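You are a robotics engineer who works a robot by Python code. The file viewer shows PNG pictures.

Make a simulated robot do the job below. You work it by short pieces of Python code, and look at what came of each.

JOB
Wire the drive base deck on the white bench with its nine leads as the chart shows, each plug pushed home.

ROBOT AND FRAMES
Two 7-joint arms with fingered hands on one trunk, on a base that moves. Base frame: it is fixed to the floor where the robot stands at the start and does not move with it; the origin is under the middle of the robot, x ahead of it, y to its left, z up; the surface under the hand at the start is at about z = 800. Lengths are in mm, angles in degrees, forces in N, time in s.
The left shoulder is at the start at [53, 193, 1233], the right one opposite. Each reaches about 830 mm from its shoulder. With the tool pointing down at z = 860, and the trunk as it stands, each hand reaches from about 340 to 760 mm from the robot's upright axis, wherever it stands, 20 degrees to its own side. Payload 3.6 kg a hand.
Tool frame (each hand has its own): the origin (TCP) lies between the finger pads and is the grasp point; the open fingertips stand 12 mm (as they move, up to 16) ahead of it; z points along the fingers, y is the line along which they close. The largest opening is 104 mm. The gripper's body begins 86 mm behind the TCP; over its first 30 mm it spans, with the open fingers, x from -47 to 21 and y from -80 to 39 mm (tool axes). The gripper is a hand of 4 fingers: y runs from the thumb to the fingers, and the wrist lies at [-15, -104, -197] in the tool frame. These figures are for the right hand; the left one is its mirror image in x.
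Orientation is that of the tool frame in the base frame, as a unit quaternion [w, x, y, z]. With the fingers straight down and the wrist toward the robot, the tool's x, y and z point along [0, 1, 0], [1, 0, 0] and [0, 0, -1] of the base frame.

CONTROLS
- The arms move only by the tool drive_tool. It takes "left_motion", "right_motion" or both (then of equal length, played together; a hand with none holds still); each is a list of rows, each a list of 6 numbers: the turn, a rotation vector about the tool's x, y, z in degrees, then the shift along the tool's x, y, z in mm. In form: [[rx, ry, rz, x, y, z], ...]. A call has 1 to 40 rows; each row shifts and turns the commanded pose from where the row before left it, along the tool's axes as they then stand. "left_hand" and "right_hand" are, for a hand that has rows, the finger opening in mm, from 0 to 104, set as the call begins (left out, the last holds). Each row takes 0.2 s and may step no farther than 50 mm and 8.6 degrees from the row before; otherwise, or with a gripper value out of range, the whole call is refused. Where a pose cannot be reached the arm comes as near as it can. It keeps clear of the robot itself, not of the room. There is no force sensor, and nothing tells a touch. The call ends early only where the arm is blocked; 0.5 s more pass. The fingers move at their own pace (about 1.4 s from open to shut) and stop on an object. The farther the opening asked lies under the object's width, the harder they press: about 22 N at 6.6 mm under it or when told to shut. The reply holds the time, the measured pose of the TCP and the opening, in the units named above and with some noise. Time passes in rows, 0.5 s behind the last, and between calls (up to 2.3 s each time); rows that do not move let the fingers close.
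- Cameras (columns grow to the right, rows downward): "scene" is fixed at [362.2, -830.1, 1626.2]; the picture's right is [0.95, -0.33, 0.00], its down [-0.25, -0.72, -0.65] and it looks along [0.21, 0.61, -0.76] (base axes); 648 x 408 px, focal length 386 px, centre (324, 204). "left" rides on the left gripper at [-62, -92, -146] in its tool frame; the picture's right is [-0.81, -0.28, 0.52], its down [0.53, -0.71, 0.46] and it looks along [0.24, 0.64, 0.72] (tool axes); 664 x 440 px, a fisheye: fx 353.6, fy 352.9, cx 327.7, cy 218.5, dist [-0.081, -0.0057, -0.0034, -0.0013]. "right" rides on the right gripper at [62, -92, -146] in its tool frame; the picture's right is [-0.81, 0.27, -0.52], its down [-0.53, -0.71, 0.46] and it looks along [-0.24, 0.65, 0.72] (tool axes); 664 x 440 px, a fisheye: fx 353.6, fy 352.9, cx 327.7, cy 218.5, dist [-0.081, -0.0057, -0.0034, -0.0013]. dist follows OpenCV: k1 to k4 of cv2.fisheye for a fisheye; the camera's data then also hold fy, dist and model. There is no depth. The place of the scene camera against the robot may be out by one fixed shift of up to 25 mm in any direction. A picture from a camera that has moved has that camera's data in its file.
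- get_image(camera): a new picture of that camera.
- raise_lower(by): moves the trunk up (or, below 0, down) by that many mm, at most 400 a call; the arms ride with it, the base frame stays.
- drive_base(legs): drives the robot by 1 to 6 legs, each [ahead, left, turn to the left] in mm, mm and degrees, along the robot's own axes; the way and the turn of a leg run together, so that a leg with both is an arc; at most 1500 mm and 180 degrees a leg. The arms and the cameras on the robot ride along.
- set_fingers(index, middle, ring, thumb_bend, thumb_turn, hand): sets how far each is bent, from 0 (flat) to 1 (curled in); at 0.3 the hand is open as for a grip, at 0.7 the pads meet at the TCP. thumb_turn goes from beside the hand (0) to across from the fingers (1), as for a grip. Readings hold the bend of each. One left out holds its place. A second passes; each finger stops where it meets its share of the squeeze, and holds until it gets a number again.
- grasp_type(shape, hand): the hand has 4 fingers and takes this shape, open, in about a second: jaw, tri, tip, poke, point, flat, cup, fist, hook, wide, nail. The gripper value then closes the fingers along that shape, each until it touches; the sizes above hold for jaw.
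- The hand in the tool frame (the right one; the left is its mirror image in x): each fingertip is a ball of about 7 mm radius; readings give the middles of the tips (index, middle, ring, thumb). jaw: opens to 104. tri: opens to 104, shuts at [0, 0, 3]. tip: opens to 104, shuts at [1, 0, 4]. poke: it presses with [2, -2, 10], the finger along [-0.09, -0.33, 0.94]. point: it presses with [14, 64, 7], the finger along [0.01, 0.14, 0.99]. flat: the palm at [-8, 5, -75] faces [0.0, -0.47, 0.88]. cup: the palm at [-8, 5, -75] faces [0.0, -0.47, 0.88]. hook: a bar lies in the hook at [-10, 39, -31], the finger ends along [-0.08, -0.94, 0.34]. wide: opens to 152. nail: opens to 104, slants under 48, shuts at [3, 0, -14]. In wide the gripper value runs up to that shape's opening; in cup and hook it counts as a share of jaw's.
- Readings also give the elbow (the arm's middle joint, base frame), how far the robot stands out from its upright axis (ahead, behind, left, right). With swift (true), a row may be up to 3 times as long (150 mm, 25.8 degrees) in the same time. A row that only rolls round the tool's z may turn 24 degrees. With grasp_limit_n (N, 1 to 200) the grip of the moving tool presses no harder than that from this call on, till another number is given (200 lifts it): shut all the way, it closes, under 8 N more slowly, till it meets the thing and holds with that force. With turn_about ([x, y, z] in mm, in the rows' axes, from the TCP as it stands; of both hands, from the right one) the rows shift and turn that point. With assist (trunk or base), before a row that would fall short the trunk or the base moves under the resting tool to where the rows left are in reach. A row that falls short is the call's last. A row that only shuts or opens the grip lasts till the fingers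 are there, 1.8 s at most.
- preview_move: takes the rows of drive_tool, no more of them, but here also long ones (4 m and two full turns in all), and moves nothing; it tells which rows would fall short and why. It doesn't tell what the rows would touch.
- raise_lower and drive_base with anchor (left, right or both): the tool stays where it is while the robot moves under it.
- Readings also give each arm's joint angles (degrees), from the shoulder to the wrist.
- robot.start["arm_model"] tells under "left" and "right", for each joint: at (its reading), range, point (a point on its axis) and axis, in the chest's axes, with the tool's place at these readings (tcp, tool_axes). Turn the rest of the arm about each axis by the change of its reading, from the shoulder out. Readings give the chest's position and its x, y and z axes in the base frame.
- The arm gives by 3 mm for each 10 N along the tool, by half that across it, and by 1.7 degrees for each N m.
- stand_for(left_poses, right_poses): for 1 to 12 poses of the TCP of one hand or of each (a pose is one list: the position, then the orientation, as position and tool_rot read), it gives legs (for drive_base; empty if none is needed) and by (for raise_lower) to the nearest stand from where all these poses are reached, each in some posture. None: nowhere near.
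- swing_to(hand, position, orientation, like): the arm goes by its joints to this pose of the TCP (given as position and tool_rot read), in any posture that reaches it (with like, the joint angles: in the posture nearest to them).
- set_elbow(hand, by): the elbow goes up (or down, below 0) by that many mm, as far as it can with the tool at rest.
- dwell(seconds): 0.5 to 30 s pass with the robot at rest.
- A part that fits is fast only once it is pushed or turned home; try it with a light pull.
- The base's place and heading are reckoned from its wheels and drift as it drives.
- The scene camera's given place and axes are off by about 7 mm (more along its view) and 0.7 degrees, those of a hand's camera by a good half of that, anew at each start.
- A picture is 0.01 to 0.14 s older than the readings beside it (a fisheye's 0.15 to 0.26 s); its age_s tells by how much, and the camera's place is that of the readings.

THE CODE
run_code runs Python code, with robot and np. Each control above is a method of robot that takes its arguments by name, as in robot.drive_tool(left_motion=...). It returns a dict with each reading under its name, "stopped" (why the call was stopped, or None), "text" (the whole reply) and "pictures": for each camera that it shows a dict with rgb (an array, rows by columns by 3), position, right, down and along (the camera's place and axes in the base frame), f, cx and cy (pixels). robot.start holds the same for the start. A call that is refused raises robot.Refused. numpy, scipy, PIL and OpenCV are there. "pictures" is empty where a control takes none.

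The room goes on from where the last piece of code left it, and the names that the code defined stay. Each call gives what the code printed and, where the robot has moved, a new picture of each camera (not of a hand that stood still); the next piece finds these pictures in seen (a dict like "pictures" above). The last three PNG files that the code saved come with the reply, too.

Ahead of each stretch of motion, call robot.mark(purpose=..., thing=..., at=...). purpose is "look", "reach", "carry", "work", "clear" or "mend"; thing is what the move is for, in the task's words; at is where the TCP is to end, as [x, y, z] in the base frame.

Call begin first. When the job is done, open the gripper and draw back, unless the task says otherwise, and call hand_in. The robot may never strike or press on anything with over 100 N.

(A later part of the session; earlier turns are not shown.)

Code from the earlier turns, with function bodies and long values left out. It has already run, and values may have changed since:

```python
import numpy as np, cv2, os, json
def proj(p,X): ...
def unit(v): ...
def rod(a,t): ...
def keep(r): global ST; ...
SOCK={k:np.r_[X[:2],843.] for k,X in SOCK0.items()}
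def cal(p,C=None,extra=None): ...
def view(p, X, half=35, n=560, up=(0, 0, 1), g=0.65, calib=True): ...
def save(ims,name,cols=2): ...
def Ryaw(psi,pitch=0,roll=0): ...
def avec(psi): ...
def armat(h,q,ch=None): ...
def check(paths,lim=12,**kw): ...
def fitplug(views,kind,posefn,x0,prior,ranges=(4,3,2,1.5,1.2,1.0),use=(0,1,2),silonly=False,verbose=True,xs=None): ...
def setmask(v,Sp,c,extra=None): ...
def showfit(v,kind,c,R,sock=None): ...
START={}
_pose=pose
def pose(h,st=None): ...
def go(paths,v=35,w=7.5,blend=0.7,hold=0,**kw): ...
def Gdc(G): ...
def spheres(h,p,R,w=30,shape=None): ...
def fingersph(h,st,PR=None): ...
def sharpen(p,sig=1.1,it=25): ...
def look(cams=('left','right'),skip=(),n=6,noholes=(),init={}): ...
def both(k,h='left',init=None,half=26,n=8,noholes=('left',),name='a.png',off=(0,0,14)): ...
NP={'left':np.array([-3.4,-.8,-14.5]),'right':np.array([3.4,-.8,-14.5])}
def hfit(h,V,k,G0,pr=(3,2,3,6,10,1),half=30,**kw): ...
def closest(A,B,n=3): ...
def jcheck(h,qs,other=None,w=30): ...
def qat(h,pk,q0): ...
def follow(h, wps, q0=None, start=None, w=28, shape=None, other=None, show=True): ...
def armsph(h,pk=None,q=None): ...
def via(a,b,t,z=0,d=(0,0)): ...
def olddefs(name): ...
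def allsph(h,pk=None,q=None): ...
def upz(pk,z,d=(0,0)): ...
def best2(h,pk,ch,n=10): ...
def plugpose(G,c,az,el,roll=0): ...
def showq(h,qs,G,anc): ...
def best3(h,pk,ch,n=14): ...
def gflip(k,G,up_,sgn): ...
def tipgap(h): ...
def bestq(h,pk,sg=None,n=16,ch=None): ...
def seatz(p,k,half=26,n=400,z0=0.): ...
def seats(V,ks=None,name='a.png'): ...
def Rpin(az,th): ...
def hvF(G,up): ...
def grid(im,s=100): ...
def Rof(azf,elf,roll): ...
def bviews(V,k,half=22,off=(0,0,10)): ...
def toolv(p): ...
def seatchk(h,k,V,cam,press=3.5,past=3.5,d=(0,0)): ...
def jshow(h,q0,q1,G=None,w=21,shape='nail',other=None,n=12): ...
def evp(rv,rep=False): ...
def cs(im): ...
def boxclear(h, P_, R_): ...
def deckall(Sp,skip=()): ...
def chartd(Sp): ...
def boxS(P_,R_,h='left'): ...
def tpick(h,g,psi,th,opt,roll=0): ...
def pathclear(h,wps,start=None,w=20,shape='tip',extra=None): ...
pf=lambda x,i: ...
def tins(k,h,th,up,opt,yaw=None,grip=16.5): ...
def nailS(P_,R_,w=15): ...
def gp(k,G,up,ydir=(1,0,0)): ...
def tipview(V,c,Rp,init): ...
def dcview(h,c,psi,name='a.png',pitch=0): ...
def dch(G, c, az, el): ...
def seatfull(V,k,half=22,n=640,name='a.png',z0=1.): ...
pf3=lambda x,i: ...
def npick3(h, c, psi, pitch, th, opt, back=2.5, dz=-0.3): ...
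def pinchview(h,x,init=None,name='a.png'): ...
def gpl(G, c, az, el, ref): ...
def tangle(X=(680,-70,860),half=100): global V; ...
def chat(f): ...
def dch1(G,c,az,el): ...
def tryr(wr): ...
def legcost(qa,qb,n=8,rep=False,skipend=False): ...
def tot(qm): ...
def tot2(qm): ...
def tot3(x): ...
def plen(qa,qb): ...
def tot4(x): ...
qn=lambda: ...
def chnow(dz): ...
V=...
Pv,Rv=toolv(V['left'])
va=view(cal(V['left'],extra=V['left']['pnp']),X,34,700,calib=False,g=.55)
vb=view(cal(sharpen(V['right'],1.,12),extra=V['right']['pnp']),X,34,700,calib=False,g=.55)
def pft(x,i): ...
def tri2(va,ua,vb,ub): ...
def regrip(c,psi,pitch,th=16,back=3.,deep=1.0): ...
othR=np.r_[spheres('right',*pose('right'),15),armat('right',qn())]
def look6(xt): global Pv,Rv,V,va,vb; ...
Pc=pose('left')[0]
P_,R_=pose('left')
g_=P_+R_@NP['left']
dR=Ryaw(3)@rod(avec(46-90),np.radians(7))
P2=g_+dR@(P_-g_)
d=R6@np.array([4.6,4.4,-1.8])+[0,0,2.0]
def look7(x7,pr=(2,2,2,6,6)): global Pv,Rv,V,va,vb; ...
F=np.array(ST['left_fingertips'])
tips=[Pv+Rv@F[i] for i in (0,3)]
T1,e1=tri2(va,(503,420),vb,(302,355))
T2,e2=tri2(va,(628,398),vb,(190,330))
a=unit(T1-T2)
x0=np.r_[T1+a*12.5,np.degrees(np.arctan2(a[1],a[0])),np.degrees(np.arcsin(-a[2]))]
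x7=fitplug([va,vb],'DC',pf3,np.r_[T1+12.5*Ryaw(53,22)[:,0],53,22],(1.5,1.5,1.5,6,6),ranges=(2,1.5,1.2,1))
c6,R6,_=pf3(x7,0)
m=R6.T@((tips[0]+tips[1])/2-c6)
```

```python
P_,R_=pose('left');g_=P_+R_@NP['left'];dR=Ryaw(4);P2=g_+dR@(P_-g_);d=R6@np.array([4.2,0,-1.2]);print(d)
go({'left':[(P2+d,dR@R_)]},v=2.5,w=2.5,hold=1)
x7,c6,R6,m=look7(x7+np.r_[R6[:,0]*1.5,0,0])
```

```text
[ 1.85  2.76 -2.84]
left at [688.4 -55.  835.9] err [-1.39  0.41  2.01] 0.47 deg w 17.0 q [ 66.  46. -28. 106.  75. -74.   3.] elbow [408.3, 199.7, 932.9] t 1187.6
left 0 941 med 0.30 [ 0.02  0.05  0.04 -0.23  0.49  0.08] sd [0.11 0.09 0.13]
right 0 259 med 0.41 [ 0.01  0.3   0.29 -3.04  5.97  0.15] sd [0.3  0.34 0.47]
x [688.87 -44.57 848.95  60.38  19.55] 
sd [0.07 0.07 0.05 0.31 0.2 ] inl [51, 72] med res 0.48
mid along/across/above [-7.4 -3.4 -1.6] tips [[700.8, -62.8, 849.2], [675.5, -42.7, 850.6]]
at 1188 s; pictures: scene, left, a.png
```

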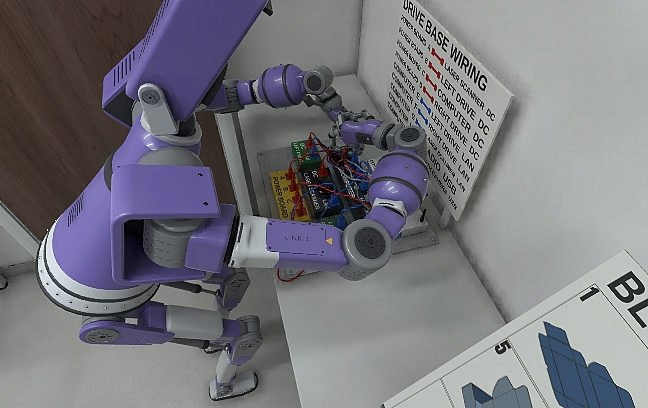

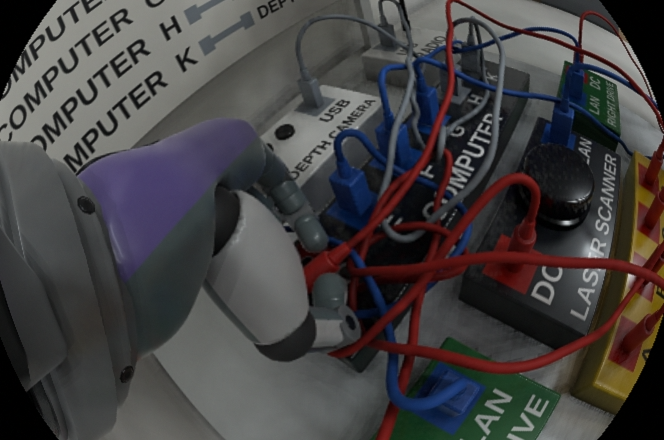

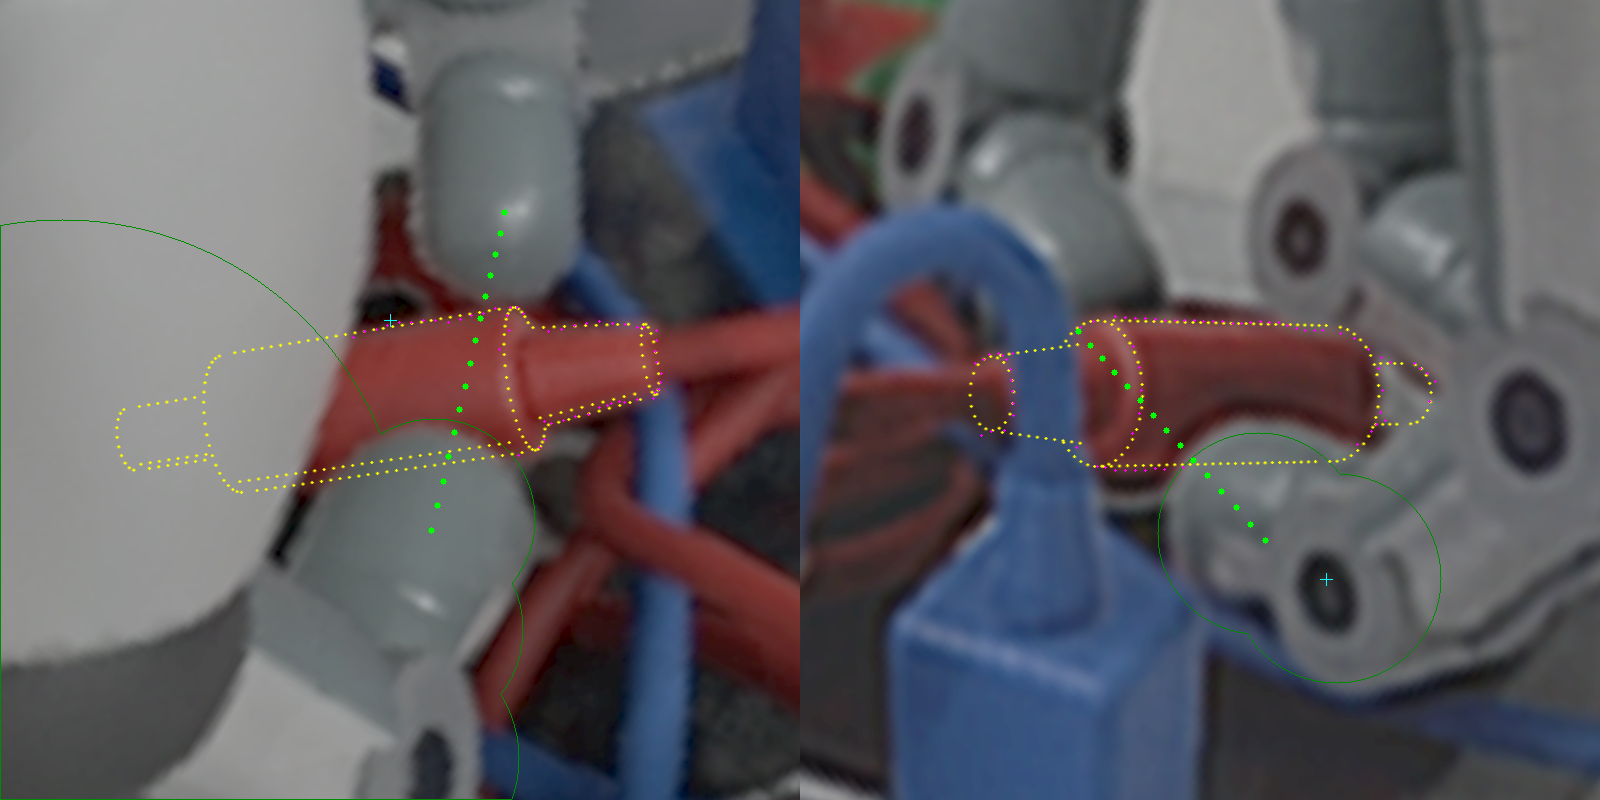

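```python
P_,R_=pose('left');g_=P_+R_@np.array(ST['left_fingertips'][3]);dR=Ryaw(7.5);P2=g_+dR@(P_-g_)+R6@[0.8,0,0.2]
go({'left':[(P2,dR@R_)]},v=2.5,w=3,hold=1);P_,R_=pose('left')
go({'left':[(P_,R_)]},hold=3,left_hand=0,grasp_limit_n=200);print(tipgap('left'),ST['left_fingertips'])
x7,c6,R6,m=look7(x7);G=(Rv.T@(c6-Pv),Rv.T@R6);print(G[0],G[1][:,0])
```

```text
left at [690.4 -52.3 834.8] err [-1.18  0.78  0.99] 0.64 deg w 17.7 q [ 63.  48. -27. 110.  70. -71.  12.] elbow [398.8, 203.4, 929.4] t 1189.1
left at [690.1 -52.2 834.5] err [-1.48  0.88  0.69] 0.64 deg w 6.1 q [ 63.  48. -27. 110.  70. -71.  12.] elbow [398.0, 201.4, 932.9] t 1190.8
18.8 [[-4.9, 7.7, -14.0], [7.9, -3.2, -54.8], [25.2, -5.5, -63.2], [-1.8, -10.8, -15.7]]
left 0 942 med 0.35 [-0.05  0.   -0.08 -0.8   0.63  0.1 ] sd [0.12 0.1  0.15]
right 0 270 med 0.42 [ 0.01  0.23  0.22 -3.33  6.02  0.19] sd [0.29 0.36 0.46]
x [689.26 -41.89 849.49  65.87  16.88] 
sd [0.17 0.11 0.13 0.76 0.48] inl [20, 22] med res 0.39
mid along/across/above [-6.8 -2.3 -1.1] tips [[695.7, -55.1, 850.1], [681.3, -43.0, 850.7]]
[  3.22  -4.44 -15.99] [ 1.   -0.09 -0.02]
at 1191 s; pictures: scene, left, a.png
```

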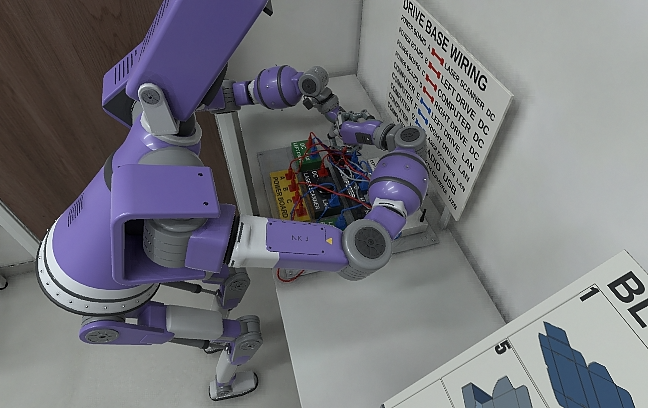

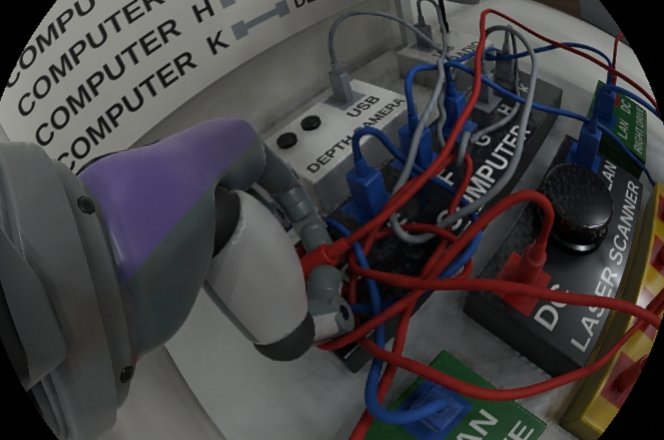

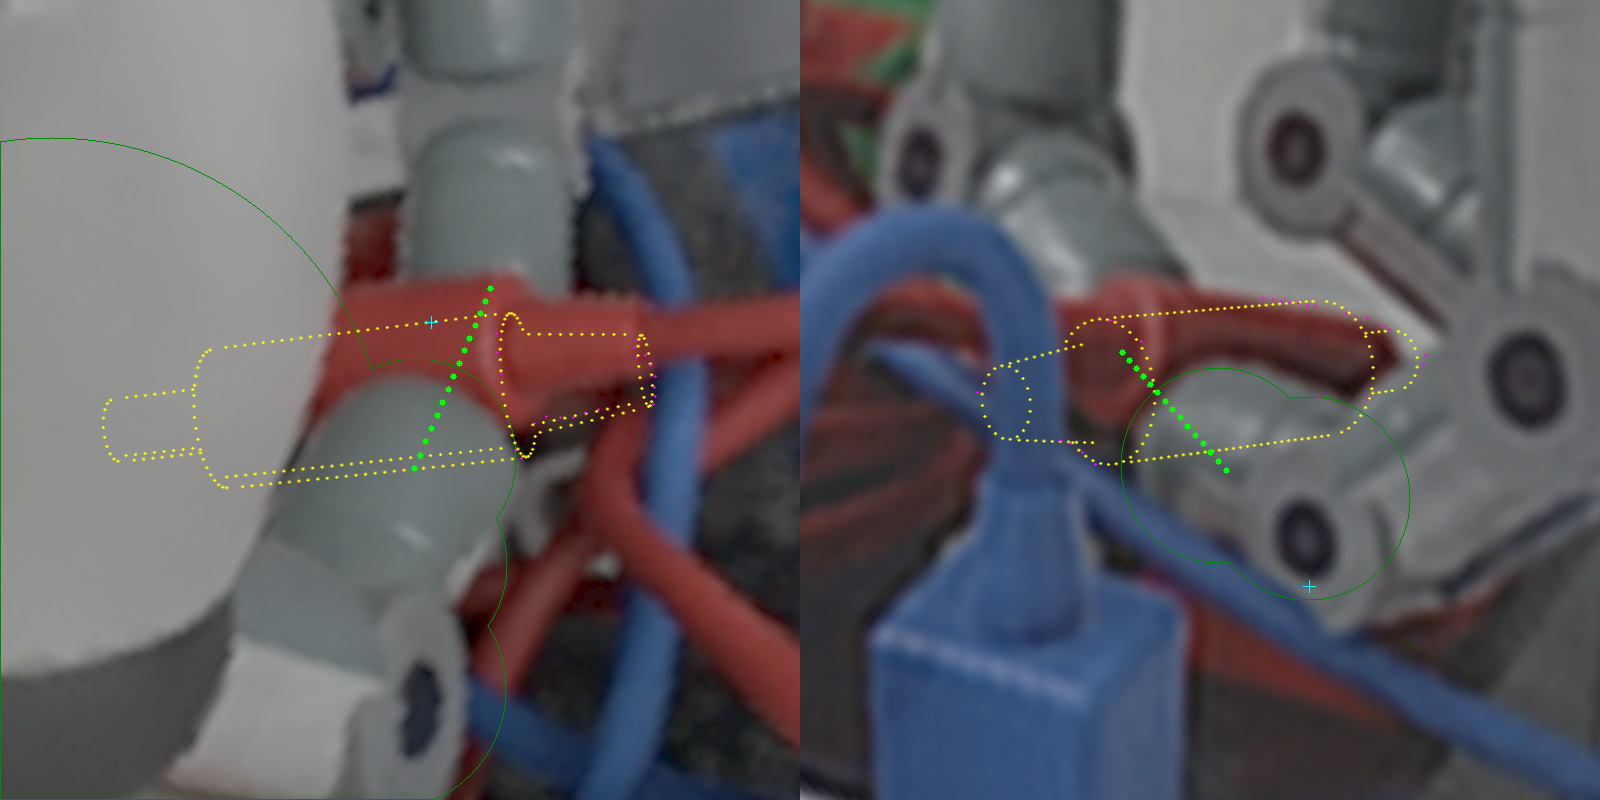

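```python
F=np.array(ST['left_fingertips']);tips=[Pv+Rv@F[i] for i in (0,3)]
T1,e1=tri2(va,(505,352),vb,(322,350));print(T1,e1)
x7=fitplug([va,vb],'DC',pf3,np.r_[T1+12.5*Ryaw(60,27)[:,0],60,27],(1.5,1.5,1.5,6,6),ranges=(2,1.5,1.2,1));c6,R6,_=pf3(x7,0);m=R6.T@((tips[0]+tips[1])/2-c6);print(c6,m,[(R6.T@(t-c6)).round(1) for t in tips],'tip',c6+R6[:,0]*21.7)
save([showfit(v,'DC',c6,R6,SOCK['CDC']) for v in (va,vb)],'a.png');G=Gdc((Rv.T@(c6-Pv),Rv.T@R6));print(G[0],G[1][:,0])
```

```text
[685.51 -51.92 856.58] 0.14868168205650206
x [691.65 -43.05 851.84  55.67  24.81] 
sd [0.08 0.08 0.06 0.4  0.23] inl [44, 57] med res 0.33
[691.65 -43.05 851.84] [-5.51 -0.83 -4.1 ] [array([ -6.2, -10.2,  -4.8]), array([-4.8,  8.5, -3.4])] tip [702.76 -26.78 842.73]
[  2.66  -1.79 -18.27] [0.99 0.08 0.12]
at 1191 s; pictures: a.png
```

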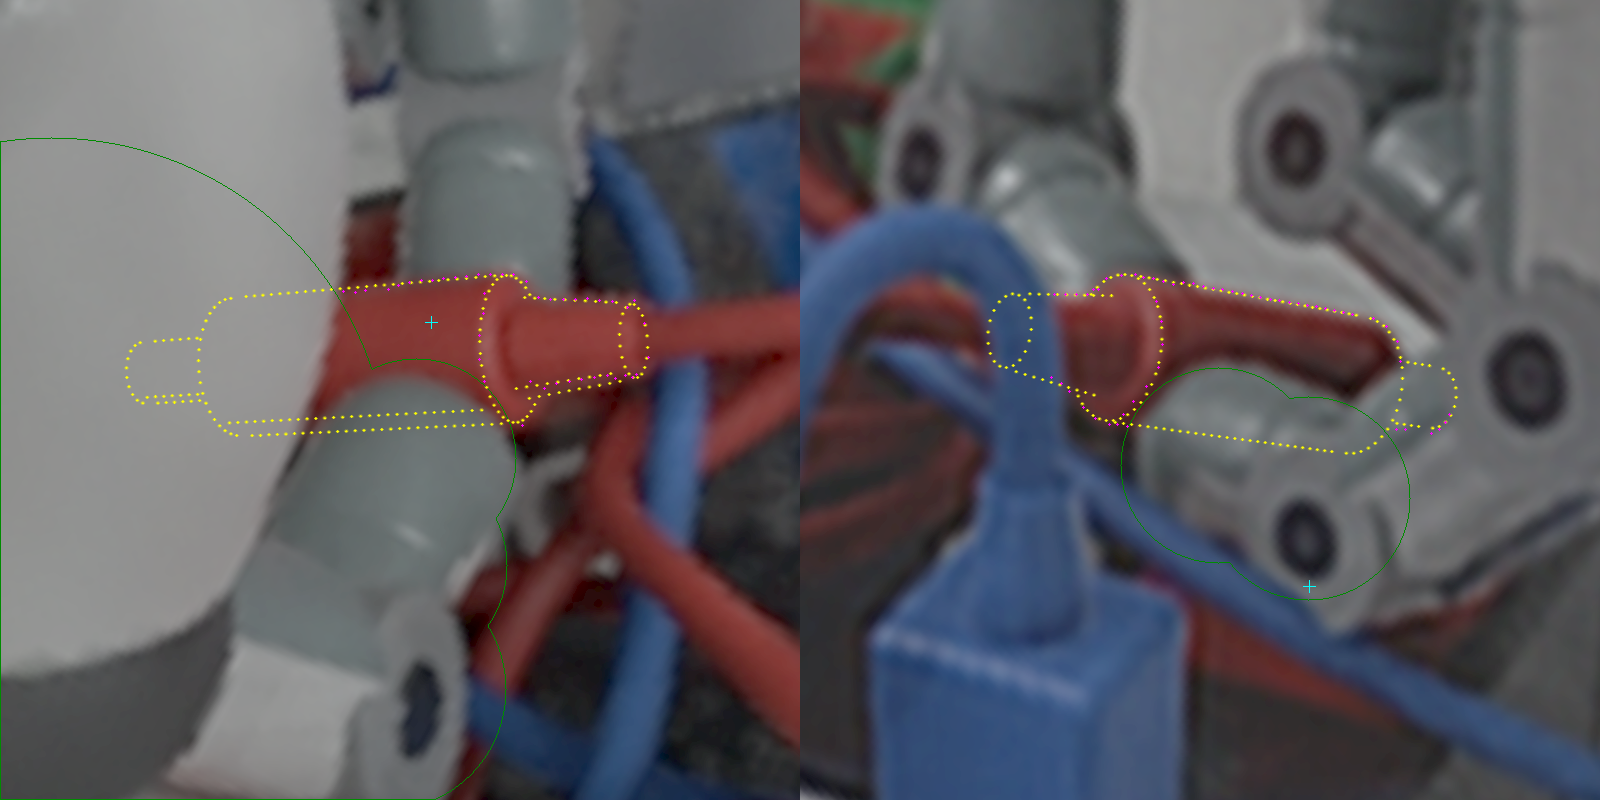

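```python
robot.mark(purpose='mend',thing='grip on the red DC plug, too deep',at=[691,-51,837])
P_,R_=pose('left');go({'left':[(P_,R_)]},hold=2,left_hand=13);print(tipgap('left'))
go({'left':[(P_+R6@[0.5,0,2.0],R_)]},v=2,hold=1)
x7,c6,R6,m=look7(x7+[-1,1,-1.5,3,-3],pr=(2.5,2.5,2,6,6))
```

```text
left at [690.4 -52.3 834.7] err [-1.18  0.78  0.89] 0.64 deg w 14.1 q [ 63.  48. -27. 109.  70. -71.  12.] elbow [394.9, 202.6, 933.4] t 1192.4
28.5
left at [691.9 -51.1 836.5] err [-0.41  0.91  1.09] 0.64 deg w 13.8 q [ 63.  48. -27. 109.  70. -72.  12.] elbow [398.2, 204.3, 931.0] t 1193.6
left 0 938 med 0.37 [ 0.01  0.05 -0.06 -1.14  0.74  0.26] sd [0.13 0.1  0.15]
right 0 287 med 0.48 [ 0.06  0.18  0.17 -3.55  5.74  0.25] sd [0.3  0.38 0.47]
x [691.19 -42.69 849.62  58.86  18.33] 
sd [0.08 0.1  0.07 0.35 0.3 ] inl [22, 47] med res 0.33
mid along/across/above [-5.8 -2.6  0.7] tips [[702.8, -56.0, 851.7], [678.5, -41.1, 852.4]]
at 1194 s; pictures: scene, left, a.png
```

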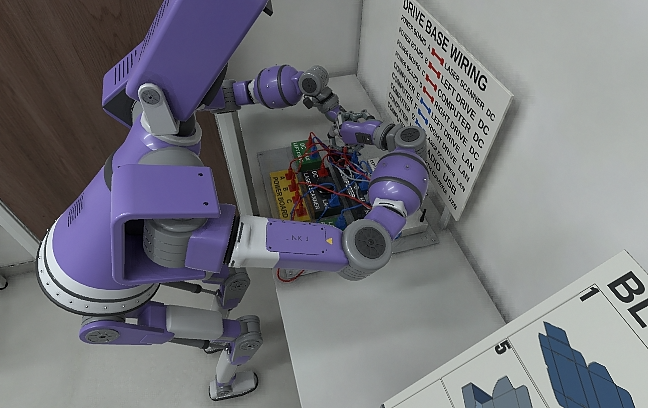

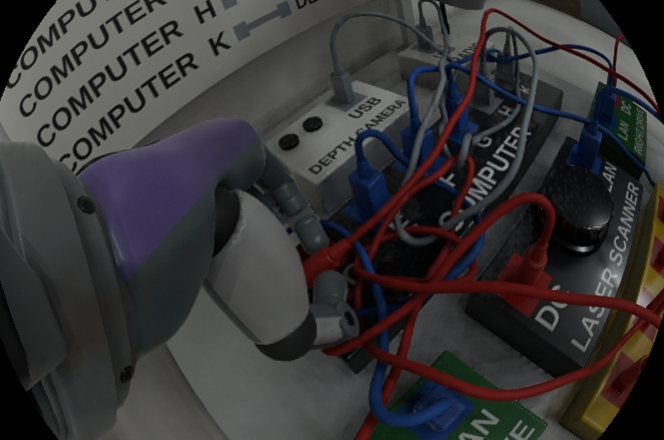

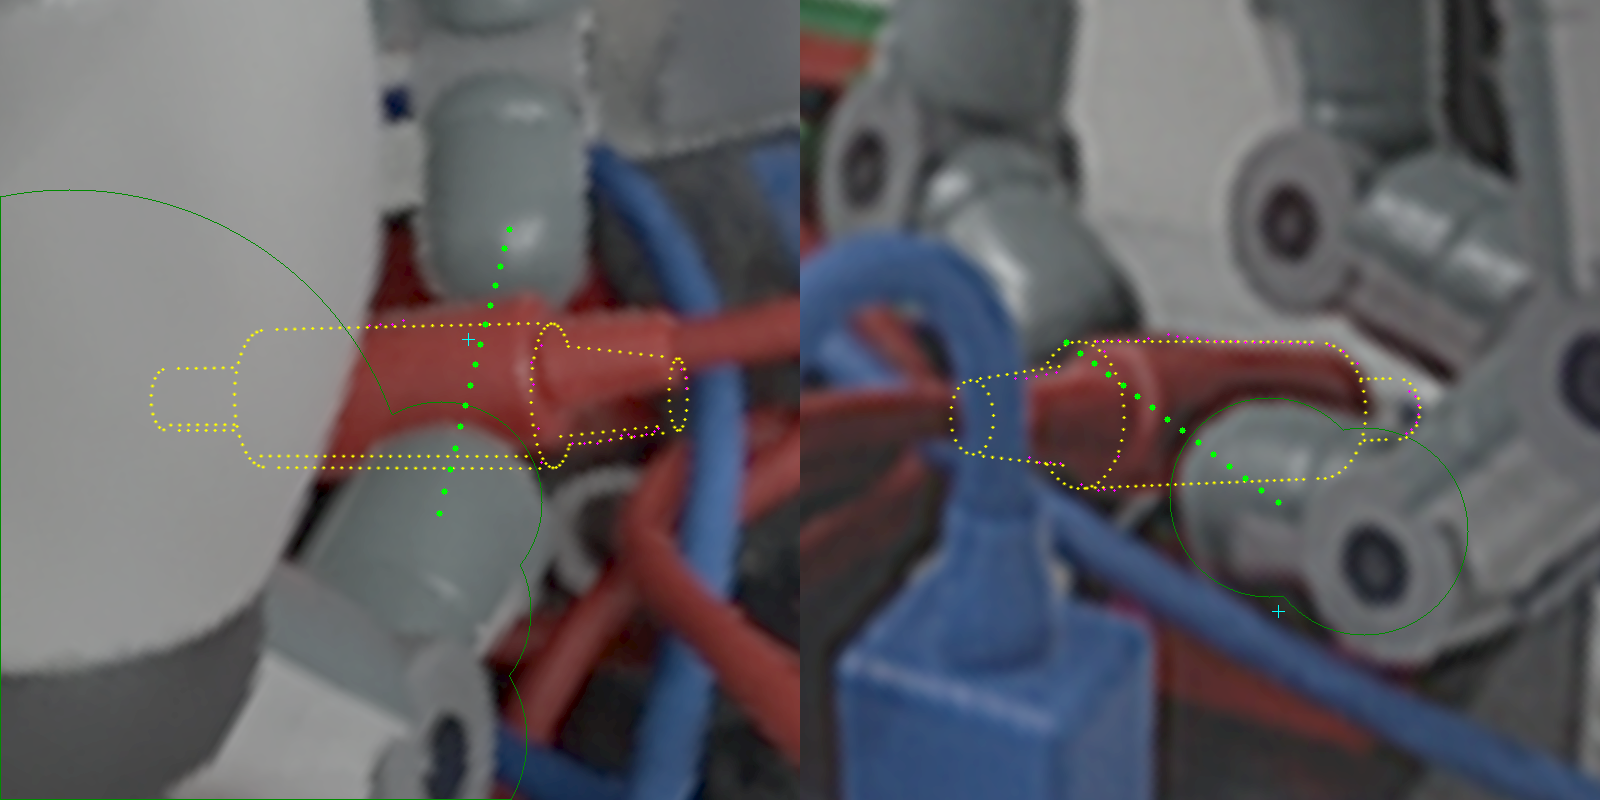

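```python
def refit7(ua,ub,psi,pit):
    global x7,c6,R6,m,G
    F=np.array(ST['left_fingertips']);tips=[Pv+Rv@F[i] for i in (0,3)];T1,e1=tri2(va,ua,vb,ub);print(T1,e1)
    x7=fitplug([va,vb],'DC',pf3,np.r_[T1+12.5*Ryaw(psi,pit)[:,0],psi,pit],(1.5,1.5,1.5,6,6),ranges=(2,1.5,1.2,1));c6,R6,_=pf3(x7,0);m=R6.T@((tips[0]+tips[1])/2-c6);print('mid',m.round(1),[(R6.T@(t-c6)).round(1) for t in tips],'tip',c6+R6[:,0]*21.7)
    save([showfit(v,'DC',c6,R6,SOCK['CDC']) for v in (va,vb)],'a.png');G=Gdc((Rv.T@(c6-Pv),Rv.T@R6));print('G',G[0],G[1][:,0])
refit7((542,370),(312,415),67,18)
```

```text
[687.6  -52.67 853.91] 0.4798557536675947
x [691.68 -42.65 849.72  67.17  21.03] 
sd [0.06 0.07 0.06 0.26 0.24] inl [53, 67] med res 0.46
mid [-6.3 -1.4  0.1] [array([ -8.2, -15.4,  -1. ]), array([-4.4, 12.7,  1.2])] tip [699.54 -23.99 841.93]
G [  3.16  -2.27 -14.47] [ 0.99 -0.11  0.06]
at 1194 s; pictures: a.png
```

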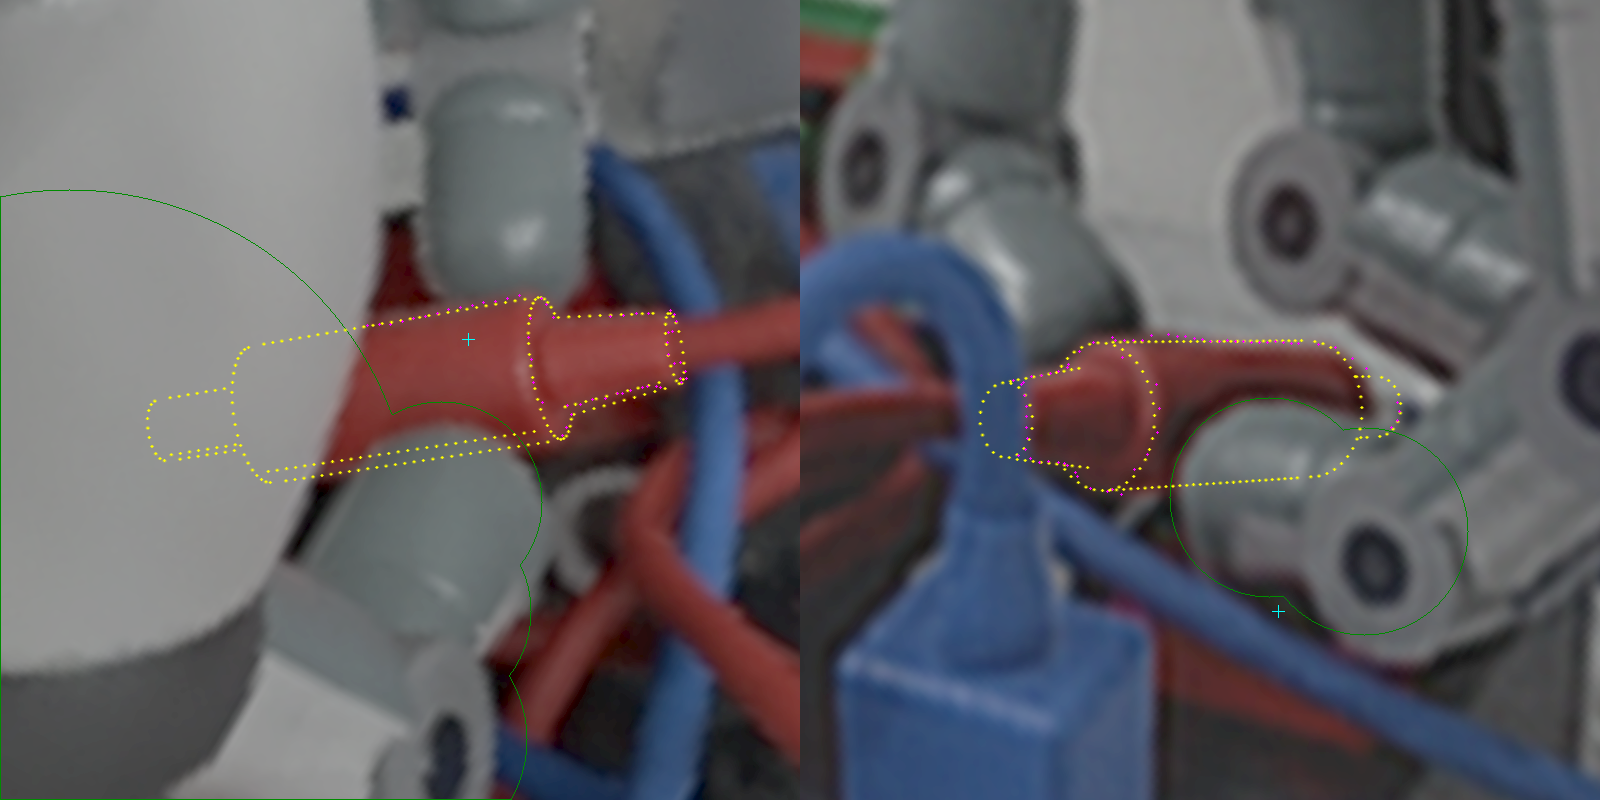

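```python
P_,R_=pose('left');go({'left':[(P_+R6@[1.5,0.3,0.6],R_)]},v=2,hold=1);P_,R_=pose('left')
go({'left':[(P_,R_)]},hold=3,left_hand=0,grasp_limit_n=200);print(tipgap('left'),ST['left_fingertips'])
x7,c6,R6,m=look7(x7+[1,0,0.3,-6,1],pr=(2,2,2,6,6));G=Gdc((Rv.T@(c6-Pv),Rv.T@R6));print(G[0],G[1][:,0])
```

```text
left at [690.5 -50.3 836.2] err [-2.16  0.1   0.77] 0.58 deg w 14.0 q [ 63.  48. -27. 109.  70. -72.  12.] elbow [397.2, 203.8, 932.6] t 1194.5
left at [690.4 -50.  836.2] err [-2.26  0.4   0.77] 0.67 deg w 6.3 q [ 63.  48. -27. 109.  70. -72.  12.] elbow [397.2, 203.8, 932.6] t 1196.3
20.2 [[-4.2, 8.5, -13.6], [9.4, -2.6, -57.5], [25.3, -5.3, -64.8], [-3.0, -11.5, -16.0]]
left 0 946 med 0.37 [ 0.05  0.05 -0.05  0.54  0.67  0.42] sd [0.13 0.1  0.15]
right 0 272 med 0.47 [-0.1   0.26  0.26 -3.15  6.05  0.59] sd [0.3  0.37 0.51]
x [691.6  -42.58 849.89  58.84  22.44] 
sd [0.07 0.08 0.06 0.36 0.26] inl [43, 57] med res 0.39
mid along/across/above [-5.3 -0.7  0.4] tips [[698.0, -52.7, 851.3], [681.5, -41.2, 853.2]]
[  1.63  -2.07 -13.98] [1.   0.03 0.08]
at 1197 s; pictures: scene, left, a.png
```

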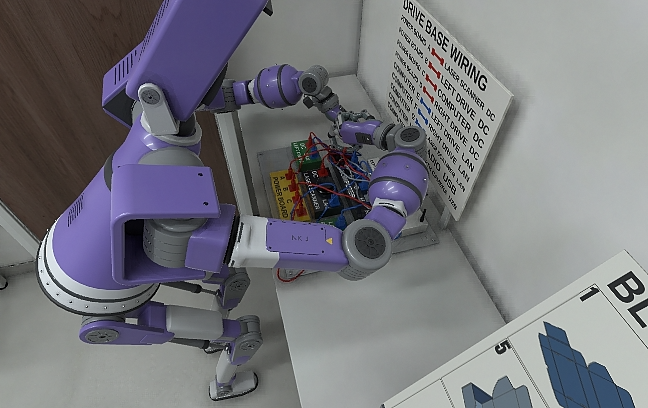

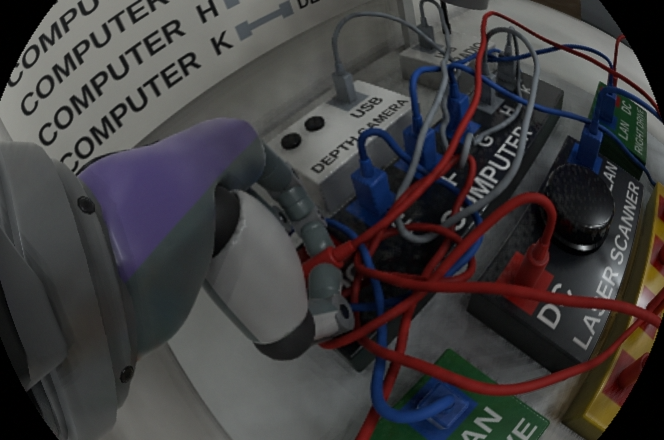

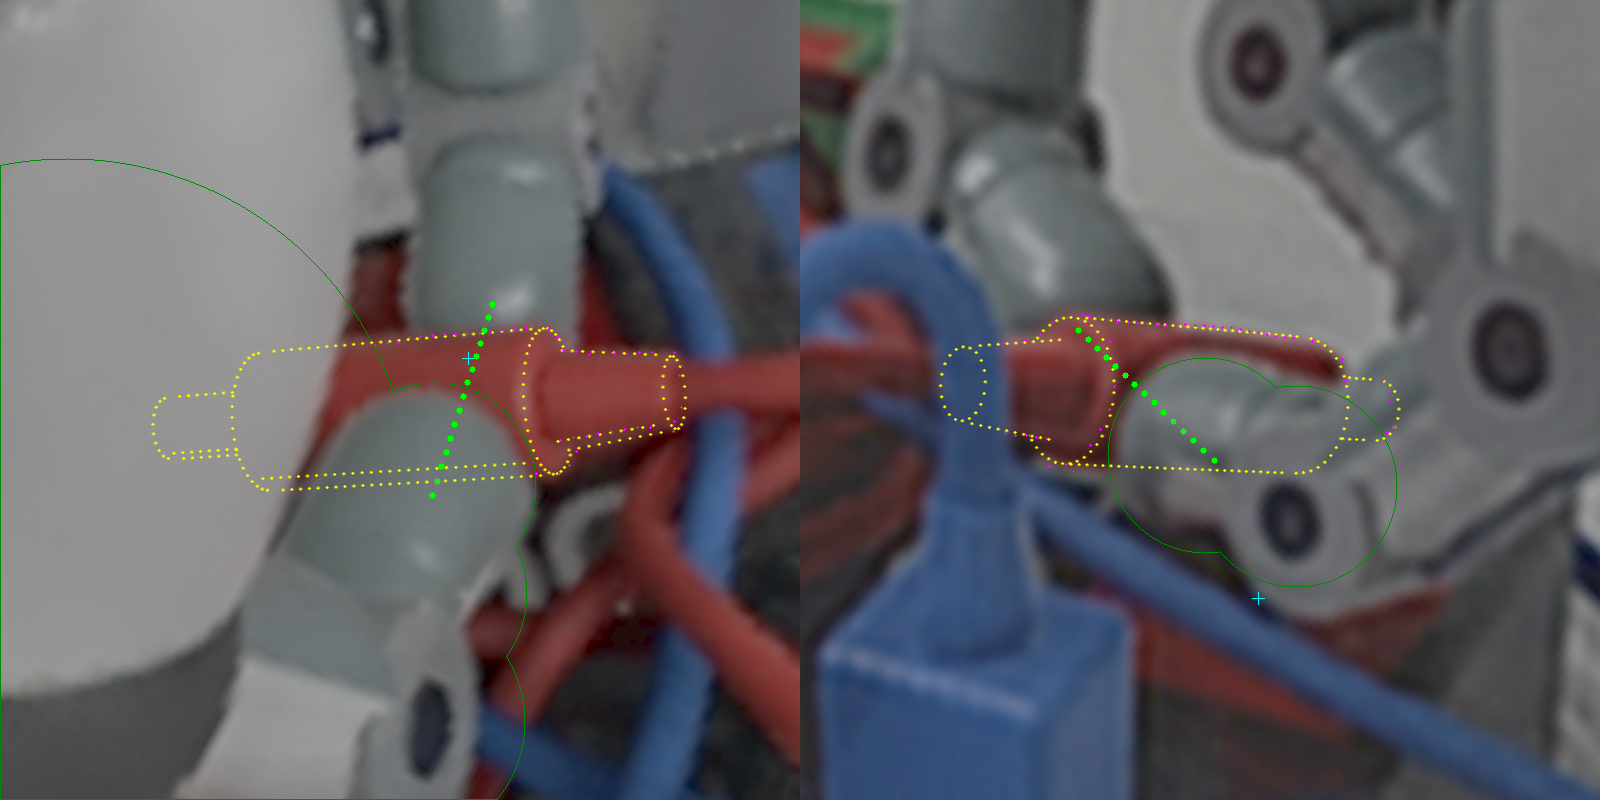

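```python
import inspect
ims=[robot.get_image(camera=c) for c in ('left','right','scene')]
from PIL import Image
a=[x['pictures'][c]['rgb'] for x,c in zip(ims,('left','right','scene'))]
Image.fromarray(np.hstack(a[:2])).resize((1992,660)).save('a.png')
Image.fromarray(a[2]).resize((1296,816)).save('b.png')
```

```text
at 1197 s; pictures: a.png, b.png
```

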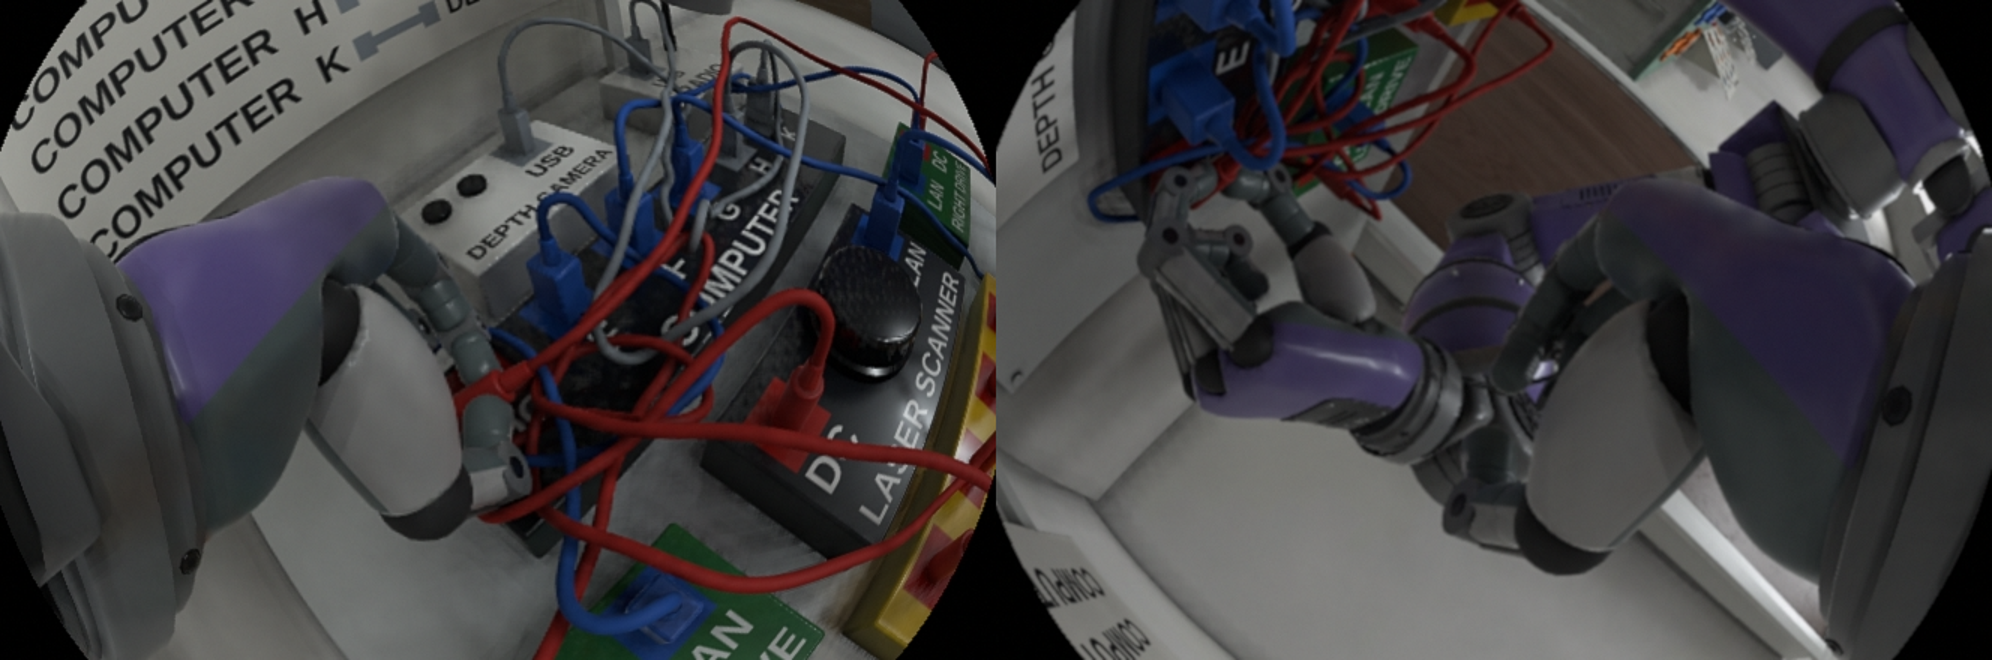

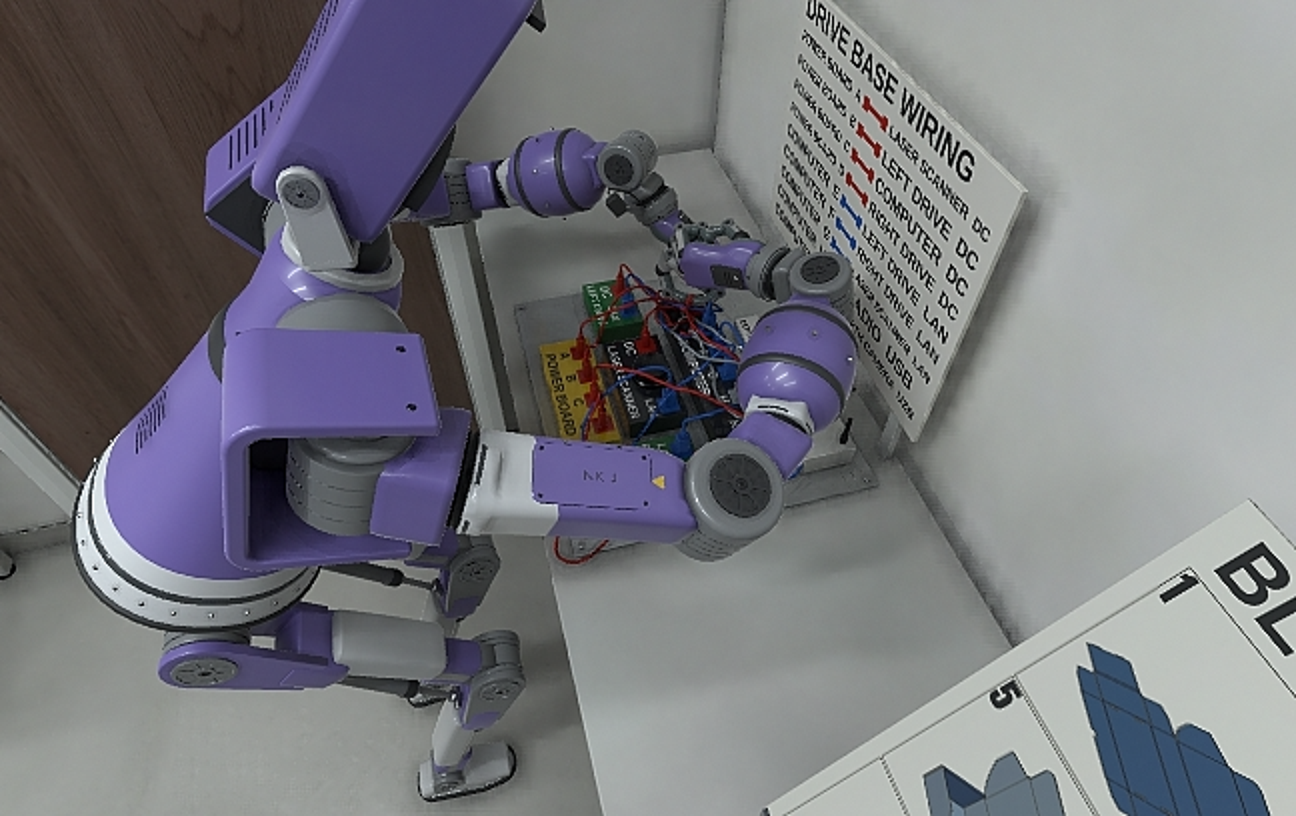

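```python
print(ST['left_fingertips'],ST['left_gripper_width'])
othR=np.r_[spheres('right',*_pose('right'),15,'nail'),armat('right',np.array(ST['right_joint angles'],float))]
def hov(th,az,up,off=(0,0),G_=None):
    G_=G_ or G
    te=np.degrees(np.arctan2(G_[1][2,0],G_[1][0,0]));el=90+te-th
    a=np.cos(np.radians(el))*avec(az)+np.sin(np.radians(el))*np.array([0,0,-1.])
    c=SOCK['CDC']+[off[0],off[1],up]-21.7*a
    return dch1(G_,c,az,el)
wp=[dch1(G,(692,-44,868),58,26),dch1(G,(695,-50,878),46,55),hov(13,39,16)]
for p,R in wp: print(p,R[:,2])
follow('left',wp,w=10,shape='nail',other=othR)
follow('left',wp+[hov(13,39,-9)],w=10,shape='nail',other=othR)
follow('left',wp+[hov(8,39,-9)],w=10,shape='nail',other=othR)
check({'left':wp},v=12,w=4)
```

```text
[[-4.2, 8.5, -13.6], [9.4, -2.6, -57.5], [25.3, -5.3, -64.8], [-3.0, -11.5, -16.0]] 6.3
[690.28 -50.69 855.56] [-0.2  -0.31 -0.93]
[688.31 -59.92 870.31] [-0.54 -0.55 -0.64]
[689.5  -64.64 875.08] [-0.76 -0.61 -0.22]
n 11 err 0.1 margin 11 {'door': 41, 'chart': 54, 'bench': 32, 'deck': 4} body 227 other 48 q [  80   27  -26   47  115 -104  -11] elbow [489. 113. 937.]
n 12 err 0.1 margin 10 {'door': 41, 'chart': 56, 'bench': 18, 'deck': 0} body 224 other 48 q [  81   26  -27   40  113 -105  -16] elbow [493. 104. 937.]
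n 12 err 0.2 margin 7 {'door': 41, 'chart': 56, 'bench': 10, 'deck': 0} body 220 other 48 q [  83   24  -27   32  114 -108  -17] elbow [504.  93. 944.]
left max err 0.2 q end [  80.   27.  -25.   47.  114. -105.  -11.] elbow [489. 112. 937.] wrist [775. 139. 908.]
  clear {'left': 129, 'door': 40, 'back': 75, 'chart': 54, 'poster': 654, 'bench': 31, 'deck': 2} q6 max 105 worst elbow y 251
rows 19 between arms 47
at 1197 s; pictures: scene
```

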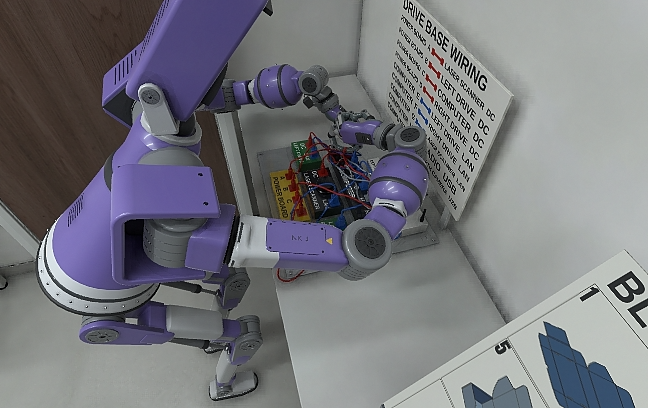

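```python
for th in (8,10,13):
    for az in (36,39,42):
        P_,R_=hov(th,az,-9);print(th,az,deckall(nailS(P_,R_,7)[6:]),round((nailS(P_,R_,7)[:,2]-nailS(P_,R_,7)[:,3]).min()))
wp=[dch1(G,(692,-44,868),58,26),dch1(G,(696,-50,878),46,55),hov(10,38,13)]
if check({'left':wp},v=12,w=4):
    robot.mark(purpose='carry',thing='red lead from POWER BOARD C: plug to COMPUTER DC',at=[float(x) for x in wp[-1][0]])
    go({'left':wp},v=12,w=4)
    print(tipgap('left'),ST['left_fingertips'])
    V=both('CDC',init=V,noholes=('left',));M=hfit('left',V,'CDC',G,name='b.png')
```

```text
8 36 {'mod': (5, 4)} 812
8 39 {'mod': (5, 4)} 812
8 42 {'mod': (4, 5)} 812
10 36 {'mod': (5, 4)} 817
10 39 {'mod': (5, 4)} 817
10 42 {'mod': (5, 4)} 817
13 36 {'mod': (5, 4)} 821
13 39 {'mod': (5, 4)} 821
13 42 {'mod': (5, 4)} 821
left max err 0.2 q end [  82.   25.  -26.   40.  115. -107.  -12.] elbow [497. 103. 942.] wrist [781. 139. 895.]
  clear {'left': 129, 'door': 40, 'back': 69, 'chart': 51, 'poster': 654, 'bench': 28, 'deck': 2} q6 max 107 worst elbow y 251
rows 20 between arms 47
left at [688.6 -61.9 875.1] err [-1.52  1.88  2.15] 0.37 deg w 6.1 q [  81.   26.  -24.   42.  114. -107.  -11.] elbow [492.3, 107.8, 938.8] t 1200.9
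19.4 [[-5.0, 8.1, -14.3], [9.4, -2.6, -57.5], [25.3, -5.3, -64.8], [-1.8, -11.0, -15.2]]
left 0 439 med 0.40 [-0.   -0.53  0.36 -4.13 -1.61 -0.43] sd [0.24 0.14 0.34]
right 0 294 med 0.40 [ 0.04  0.18  0.12 -3.29  5.24  0.48] sd [0.25 0.3  0.48]
left picture right [-0.98  0.2   0.  ] elev 36 px/mm 15.0
right picture right [ 0.94  0.35 -0.  ] elev 32 px/mm 15.0
x [ 0.21  0.41 -0.07  3.66  0.56 -0.16] 
sd [0.07 0.11 0.05 0.4  0.2  0.98] inl [54, 77] med res 0.36
tip-socket [-2.36 -1.2  14.38] lean x,y deg [7.66 1.09] yaw -48.2 | G [  1.83  -1.65 -14.03] axis [0.99 0.09 0.07] vis-kin [-2.3  -2.05 -0.83]
at 1201 s; pictures: scene, left, a.png, b.png
```

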